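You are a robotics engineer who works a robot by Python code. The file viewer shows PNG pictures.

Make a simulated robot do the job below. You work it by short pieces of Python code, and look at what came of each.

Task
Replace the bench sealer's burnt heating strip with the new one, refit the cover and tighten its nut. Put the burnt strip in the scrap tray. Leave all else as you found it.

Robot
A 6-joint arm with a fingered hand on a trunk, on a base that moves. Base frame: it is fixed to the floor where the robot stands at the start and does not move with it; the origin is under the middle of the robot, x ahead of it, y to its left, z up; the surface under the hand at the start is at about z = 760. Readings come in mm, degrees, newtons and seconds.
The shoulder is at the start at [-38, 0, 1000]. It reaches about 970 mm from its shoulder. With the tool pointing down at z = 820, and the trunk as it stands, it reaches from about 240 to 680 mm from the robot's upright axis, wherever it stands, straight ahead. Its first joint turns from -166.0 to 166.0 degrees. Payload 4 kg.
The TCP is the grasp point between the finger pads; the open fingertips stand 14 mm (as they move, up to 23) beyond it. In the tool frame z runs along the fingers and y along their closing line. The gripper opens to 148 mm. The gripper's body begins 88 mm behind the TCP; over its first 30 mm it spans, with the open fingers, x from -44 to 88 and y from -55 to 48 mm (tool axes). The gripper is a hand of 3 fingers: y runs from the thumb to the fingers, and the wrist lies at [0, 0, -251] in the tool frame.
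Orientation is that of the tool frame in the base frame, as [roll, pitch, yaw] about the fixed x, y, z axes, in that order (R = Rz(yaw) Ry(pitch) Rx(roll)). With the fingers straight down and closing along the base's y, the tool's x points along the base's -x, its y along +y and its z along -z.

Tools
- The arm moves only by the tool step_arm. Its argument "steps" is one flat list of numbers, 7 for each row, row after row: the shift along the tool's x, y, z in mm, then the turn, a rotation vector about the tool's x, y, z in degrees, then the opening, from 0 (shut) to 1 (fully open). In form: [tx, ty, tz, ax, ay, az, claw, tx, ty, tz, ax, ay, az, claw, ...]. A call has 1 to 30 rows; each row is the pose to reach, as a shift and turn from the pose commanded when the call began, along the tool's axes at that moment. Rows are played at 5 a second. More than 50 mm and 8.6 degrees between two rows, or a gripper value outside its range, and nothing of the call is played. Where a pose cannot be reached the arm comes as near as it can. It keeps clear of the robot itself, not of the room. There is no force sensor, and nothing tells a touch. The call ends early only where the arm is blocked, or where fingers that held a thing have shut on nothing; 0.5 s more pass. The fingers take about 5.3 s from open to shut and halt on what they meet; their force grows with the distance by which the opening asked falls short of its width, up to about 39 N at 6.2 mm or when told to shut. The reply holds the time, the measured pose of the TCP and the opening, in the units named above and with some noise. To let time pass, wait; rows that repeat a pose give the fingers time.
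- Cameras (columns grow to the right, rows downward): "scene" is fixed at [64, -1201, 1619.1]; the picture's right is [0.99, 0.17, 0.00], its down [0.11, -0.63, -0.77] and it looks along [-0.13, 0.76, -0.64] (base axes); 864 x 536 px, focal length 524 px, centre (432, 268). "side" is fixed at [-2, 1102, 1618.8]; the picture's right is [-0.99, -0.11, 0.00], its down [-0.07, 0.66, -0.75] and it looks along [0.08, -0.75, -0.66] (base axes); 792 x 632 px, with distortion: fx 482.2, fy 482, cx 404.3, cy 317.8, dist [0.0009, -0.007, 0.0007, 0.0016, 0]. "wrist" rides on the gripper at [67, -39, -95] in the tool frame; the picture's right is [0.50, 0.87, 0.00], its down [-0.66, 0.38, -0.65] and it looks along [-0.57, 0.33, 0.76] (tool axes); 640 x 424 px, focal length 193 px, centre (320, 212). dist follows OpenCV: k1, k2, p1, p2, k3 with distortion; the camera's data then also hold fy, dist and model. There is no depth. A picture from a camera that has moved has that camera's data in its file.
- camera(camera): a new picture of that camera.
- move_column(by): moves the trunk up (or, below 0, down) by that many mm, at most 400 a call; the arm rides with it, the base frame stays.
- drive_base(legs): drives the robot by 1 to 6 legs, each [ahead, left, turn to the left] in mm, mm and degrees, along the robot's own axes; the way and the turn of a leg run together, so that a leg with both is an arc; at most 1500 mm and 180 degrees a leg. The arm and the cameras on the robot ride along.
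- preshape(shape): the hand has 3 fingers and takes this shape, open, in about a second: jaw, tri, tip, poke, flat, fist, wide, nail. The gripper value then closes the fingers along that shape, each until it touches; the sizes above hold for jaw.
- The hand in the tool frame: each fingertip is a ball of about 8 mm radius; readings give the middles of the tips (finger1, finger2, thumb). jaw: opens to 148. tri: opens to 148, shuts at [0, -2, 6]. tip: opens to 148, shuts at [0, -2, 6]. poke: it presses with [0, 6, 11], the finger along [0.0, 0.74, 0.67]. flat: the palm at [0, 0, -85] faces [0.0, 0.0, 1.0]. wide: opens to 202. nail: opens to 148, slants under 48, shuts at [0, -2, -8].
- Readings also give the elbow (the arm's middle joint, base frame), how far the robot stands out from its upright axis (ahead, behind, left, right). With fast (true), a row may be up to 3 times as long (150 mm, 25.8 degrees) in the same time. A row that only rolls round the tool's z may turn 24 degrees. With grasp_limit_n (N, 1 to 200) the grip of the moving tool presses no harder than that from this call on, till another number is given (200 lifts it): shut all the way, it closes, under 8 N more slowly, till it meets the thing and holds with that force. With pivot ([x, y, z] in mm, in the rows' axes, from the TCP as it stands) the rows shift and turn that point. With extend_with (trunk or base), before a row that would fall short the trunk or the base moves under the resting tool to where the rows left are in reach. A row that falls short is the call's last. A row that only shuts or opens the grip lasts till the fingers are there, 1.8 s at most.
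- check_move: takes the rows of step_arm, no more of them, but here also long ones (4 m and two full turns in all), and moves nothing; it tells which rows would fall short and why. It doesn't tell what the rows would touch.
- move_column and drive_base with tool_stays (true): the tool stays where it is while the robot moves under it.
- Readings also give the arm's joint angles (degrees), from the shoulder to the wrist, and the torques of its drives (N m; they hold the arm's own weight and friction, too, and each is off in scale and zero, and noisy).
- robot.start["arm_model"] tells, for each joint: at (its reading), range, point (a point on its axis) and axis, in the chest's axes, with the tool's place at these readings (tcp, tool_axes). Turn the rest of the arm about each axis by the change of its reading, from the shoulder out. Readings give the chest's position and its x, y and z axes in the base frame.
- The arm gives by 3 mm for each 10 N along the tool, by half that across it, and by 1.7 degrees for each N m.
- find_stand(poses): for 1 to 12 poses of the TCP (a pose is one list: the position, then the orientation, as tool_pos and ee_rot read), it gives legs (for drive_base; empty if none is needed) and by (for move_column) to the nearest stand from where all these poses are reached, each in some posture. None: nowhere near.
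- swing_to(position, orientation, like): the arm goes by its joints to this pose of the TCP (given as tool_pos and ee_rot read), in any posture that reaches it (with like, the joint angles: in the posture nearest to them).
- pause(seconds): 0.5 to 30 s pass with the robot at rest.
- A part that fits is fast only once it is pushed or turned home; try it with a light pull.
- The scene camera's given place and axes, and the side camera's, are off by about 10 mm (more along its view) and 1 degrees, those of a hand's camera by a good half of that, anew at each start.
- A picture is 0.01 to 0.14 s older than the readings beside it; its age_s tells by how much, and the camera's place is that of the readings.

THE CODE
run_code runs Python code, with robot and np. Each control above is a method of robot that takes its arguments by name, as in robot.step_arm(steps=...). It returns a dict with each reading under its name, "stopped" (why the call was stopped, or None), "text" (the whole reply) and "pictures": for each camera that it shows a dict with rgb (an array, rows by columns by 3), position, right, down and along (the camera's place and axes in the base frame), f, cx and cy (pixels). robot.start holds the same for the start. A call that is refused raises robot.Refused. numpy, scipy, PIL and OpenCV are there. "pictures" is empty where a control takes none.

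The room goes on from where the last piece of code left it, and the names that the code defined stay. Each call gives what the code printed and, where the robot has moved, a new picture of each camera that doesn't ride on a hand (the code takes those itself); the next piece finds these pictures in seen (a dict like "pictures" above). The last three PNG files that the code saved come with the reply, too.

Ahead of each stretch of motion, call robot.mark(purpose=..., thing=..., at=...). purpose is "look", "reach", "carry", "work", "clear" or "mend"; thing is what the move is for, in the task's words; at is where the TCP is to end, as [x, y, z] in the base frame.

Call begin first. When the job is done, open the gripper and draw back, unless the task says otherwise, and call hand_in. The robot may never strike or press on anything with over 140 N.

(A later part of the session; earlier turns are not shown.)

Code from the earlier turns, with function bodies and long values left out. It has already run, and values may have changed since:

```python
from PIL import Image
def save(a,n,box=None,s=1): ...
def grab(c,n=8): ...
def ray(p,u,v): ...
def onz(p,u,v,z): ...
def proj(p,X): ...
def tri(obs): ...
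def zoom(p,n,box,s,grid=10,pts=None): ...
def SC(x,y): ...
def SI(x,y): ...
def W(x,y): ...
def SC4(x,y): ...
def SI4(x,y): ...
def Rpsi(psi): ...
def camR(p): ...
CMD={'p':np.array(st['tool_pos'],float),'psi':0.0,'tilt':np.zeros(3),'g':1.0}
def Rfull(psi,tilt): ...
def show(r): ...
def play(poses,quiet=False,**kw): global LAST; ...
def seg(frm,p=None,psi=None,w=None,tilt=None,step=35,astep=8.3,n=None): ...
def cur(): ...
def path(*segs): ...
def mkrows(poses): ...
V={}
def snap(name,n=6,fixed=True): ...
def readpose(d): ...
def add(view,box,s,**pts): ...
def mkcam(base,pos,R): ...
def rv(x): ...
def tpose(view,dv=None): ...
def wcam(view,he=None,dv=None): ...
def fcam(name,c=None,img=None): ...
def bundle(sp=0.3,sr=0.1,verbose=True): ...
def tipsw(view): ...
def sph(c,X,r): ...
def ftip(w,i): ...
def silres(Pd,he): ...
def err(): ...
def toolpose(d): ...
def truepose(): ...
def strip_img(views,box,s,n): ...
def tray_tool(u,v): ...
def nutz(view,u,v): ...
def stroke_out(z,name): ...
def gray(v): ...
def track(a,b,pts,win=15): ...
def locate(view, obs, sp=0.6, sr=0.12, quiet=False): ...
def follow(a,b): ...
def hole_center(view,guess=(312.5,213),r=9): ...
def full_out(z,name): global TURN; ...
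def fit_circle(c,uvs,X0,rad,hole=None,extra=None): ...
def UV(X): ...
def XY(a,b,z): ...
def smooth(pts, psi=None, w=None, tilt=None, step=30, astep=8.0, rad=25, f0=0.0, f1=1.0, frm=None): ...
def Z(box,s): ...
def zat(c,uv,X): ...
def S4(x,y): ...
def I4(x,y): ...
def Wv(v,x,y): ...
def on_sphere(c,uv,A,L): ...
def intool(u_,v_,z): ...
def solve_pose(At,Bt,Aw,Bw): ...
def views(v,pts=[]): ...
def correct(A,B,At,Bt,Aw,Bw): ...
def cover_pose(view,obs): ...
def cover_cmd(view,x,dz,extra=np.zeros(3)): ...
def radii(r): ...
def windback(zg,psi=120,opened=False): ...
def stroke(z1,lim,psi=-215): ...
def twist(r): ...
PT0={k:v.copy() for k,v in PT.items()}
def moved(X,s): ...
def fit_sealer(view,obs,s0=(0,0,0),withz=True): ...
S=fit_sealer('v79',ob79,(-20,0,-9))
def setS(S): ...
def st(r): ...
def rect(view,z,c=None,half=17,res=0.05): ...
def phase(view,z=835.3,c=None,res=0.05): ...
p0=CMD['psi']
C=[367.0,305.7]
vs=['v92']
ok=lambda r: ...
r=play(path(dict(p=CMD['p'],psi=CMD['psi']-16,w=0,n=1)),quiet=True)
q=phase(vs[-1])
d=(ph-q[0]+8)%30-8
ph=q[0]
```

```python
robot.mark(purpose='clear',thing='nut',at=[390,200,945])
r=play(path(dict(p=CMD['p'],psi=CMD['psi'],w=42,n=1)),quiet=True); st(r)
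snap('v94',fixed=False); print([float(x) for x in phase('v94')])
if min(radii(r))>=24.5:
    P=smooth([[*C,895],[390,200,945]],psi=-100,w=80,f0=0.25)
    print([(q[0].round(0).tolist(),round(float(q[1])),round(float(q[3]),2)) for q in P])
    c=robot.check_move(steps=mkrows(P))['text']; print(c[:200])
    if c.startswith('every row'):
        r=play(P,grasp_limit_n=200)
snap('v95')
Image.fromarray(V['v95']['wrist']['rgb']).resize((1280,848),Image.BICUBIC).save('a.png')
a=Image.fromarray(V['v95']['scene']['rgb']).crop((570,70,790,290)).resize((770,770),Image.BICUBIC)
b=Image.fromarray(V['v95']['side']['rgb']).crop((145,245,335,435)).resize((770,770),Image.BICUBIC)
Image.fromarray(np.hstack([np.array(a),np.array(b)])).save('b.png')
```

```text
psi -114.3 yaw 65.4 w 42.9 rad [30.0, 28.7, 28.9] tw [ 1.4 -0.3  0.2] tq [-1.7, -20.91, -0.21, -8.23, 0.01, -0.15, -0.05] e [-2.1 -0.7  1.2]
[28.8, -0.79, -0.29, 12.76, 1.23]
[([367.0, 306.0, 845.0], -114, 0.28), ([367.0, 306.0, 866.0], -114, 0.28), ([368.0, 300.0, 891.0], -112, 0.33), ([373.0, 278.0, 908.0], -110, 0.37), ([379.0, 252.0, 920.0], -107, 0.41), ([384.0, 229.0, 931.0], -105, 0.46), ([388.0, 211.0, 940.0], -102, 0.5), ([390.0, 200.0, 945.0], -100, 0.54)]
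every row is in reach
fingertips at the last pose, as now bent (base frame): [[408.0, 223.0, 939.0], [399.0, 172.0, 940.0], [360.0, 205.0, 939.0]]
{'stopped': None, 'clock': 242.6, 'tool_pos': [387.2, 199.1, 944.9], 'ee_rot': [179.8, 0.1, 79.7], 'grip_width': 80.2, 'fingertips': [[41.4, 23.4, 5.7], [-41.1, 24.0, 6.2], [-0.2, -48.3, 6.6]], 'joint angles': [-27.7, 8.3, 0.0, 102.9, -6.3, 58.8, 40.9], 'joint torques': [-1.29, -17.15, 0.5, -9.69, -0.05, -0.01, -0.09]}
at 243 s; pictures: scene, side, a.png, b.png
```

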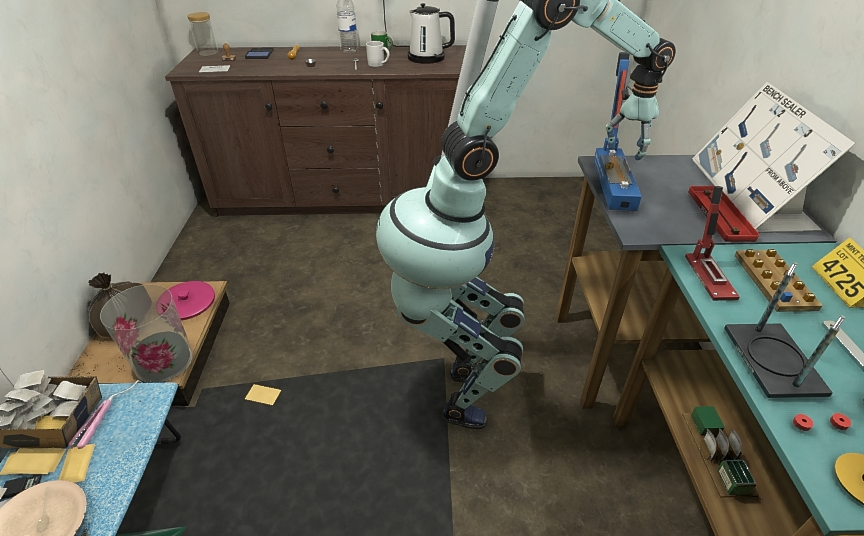

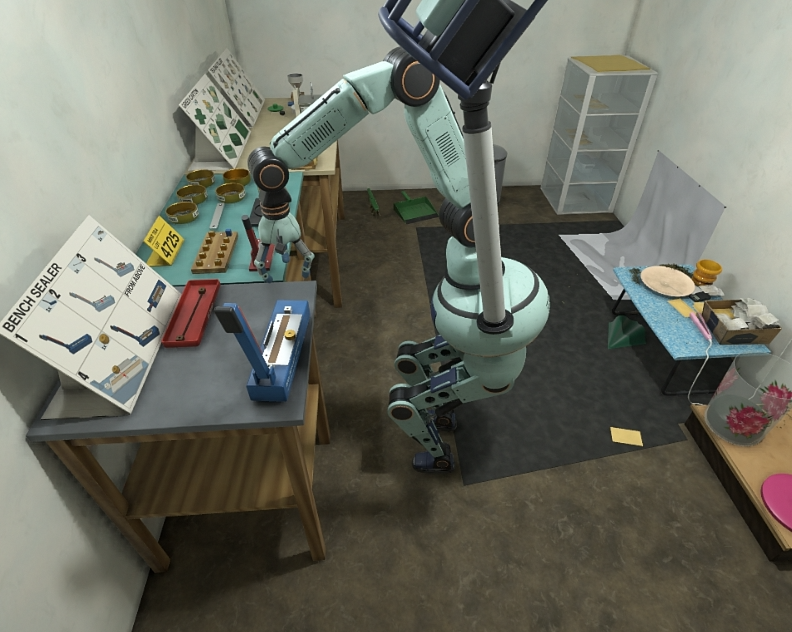

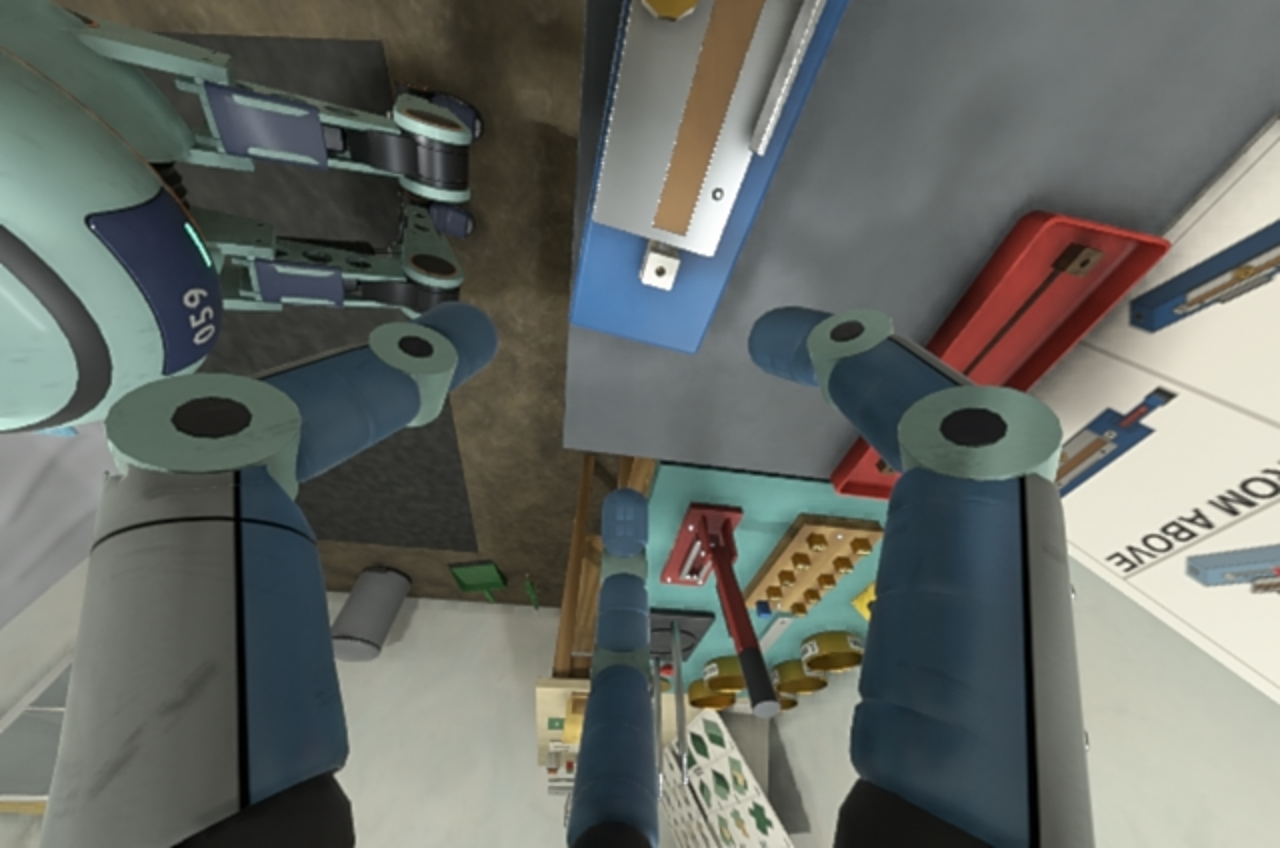

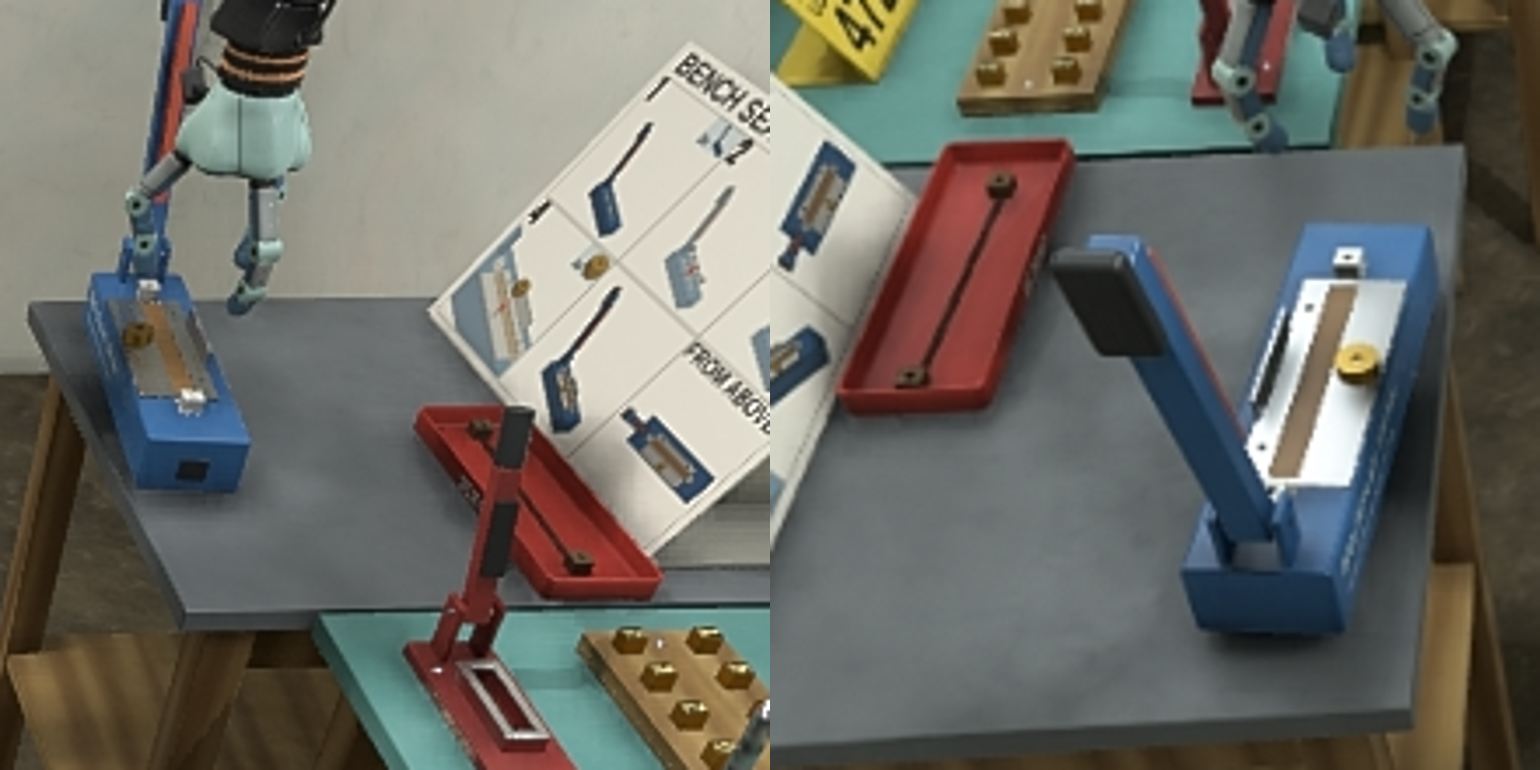

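```python
ob95=[('cnp',357,128),('cnm',296.5,110),('bnm',285.5,161.5),('bnp',347,176),('oldA',330,135.7),('tnp',343,118),('tnm',326.5,113),('hA',358.7,97)]
S2=fit_sealer('v95',ob95,S)
print({k:round(float(np.linalg.norm(moved(PT0[k],S2)[0]-PT0[k])),1) for k in ('nut','bnm','bnp','bfm','bfp')})
A=np.hstack([robot.start['pictures']['side']['rgb'],V['v95']['side']['rgb']]); Image.fromarray(A).save('a.png')
B=np.hstack([robot.start['pictures']['scene']['rgb'][:,500:],V['v95']['scene']['rgb'][:,500:]]); Image.fromarray(B).resize((B.shape[1]*2,B.shape[0]*2)).save('b.png')
```

```text
sealer [-21.79  -1.19  -6.4   -0.77] {'cnp': [-0.6, 0.1], 'cnm': [-0.3, -0.0], 'bnm': [0.4, -0.1], 'bnp': [0.4, 1.2], 'oldA': [-0.4, -0.1], 'tnp': [0.2, -0.0], 'tnm': [-0.1, -0.2], 'hA': [0.4, -0.1]}
{'nut': 22.3, 'bnm': 38.8, 'bnp': 38.4, 'bfm': 8.2, 'bfp': 6.0}
at 243 s; pictures: a.png, b.png
```

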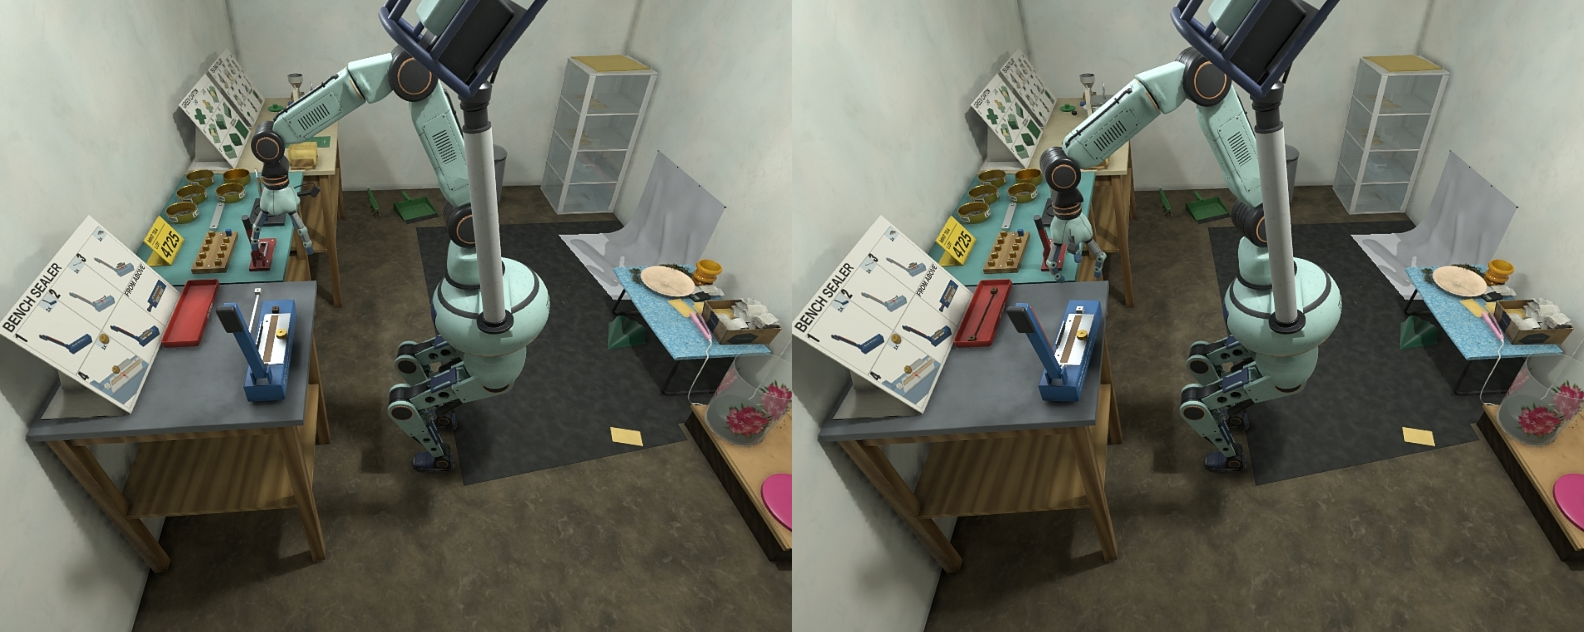

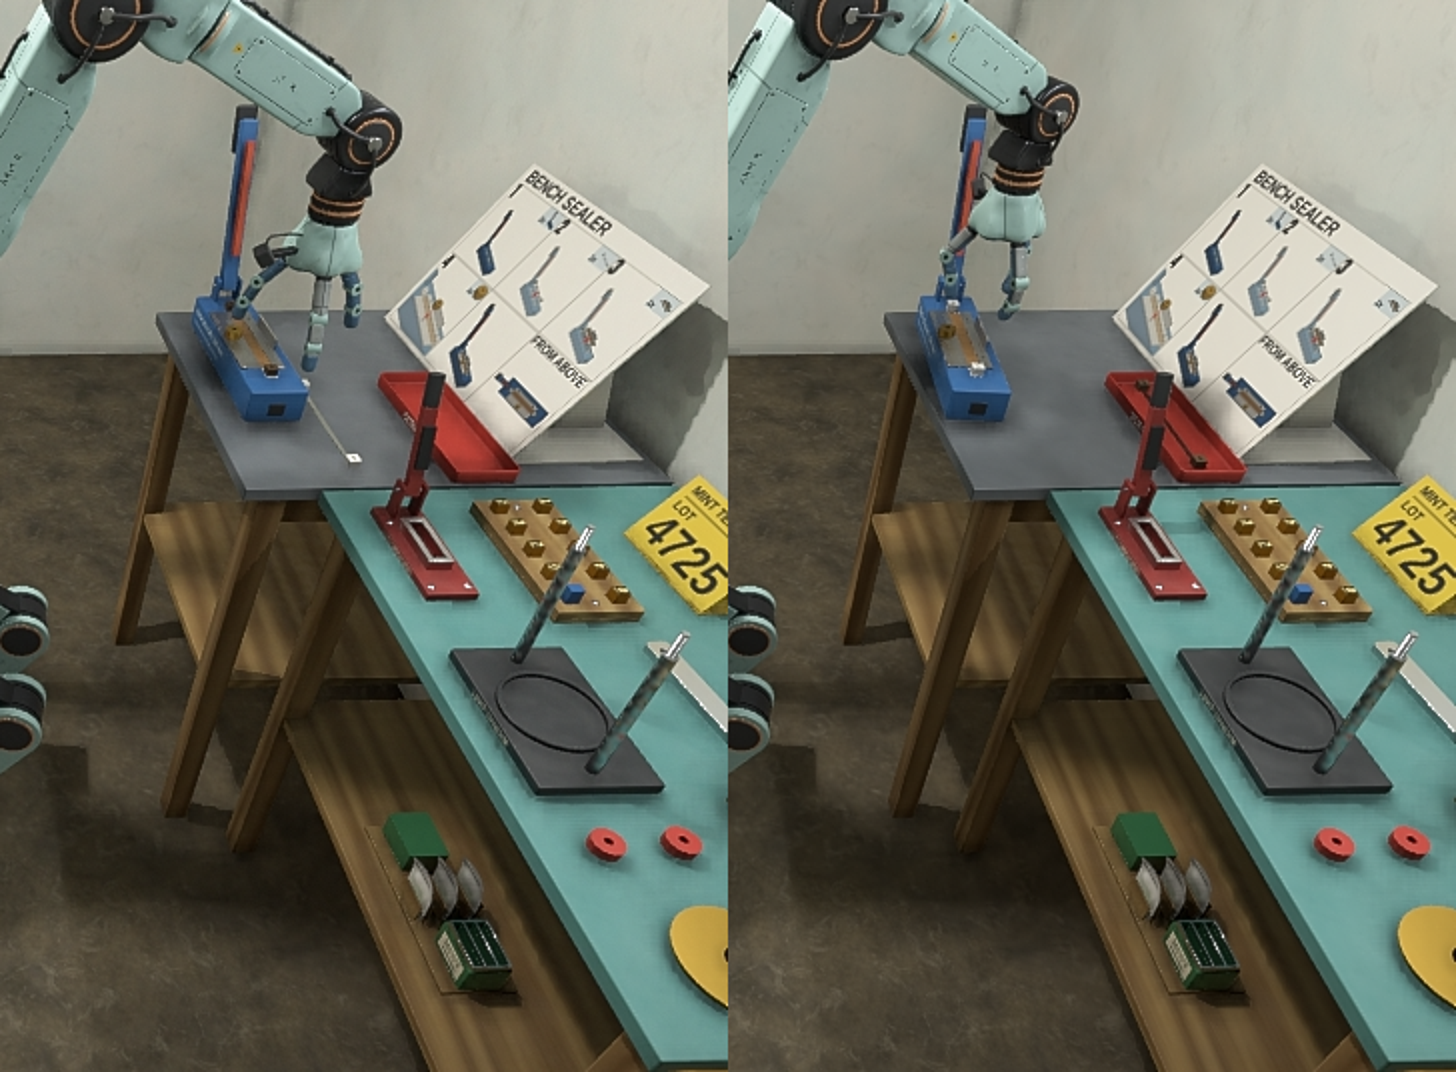

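Request:
hand_in()

```text
Handed in.
```

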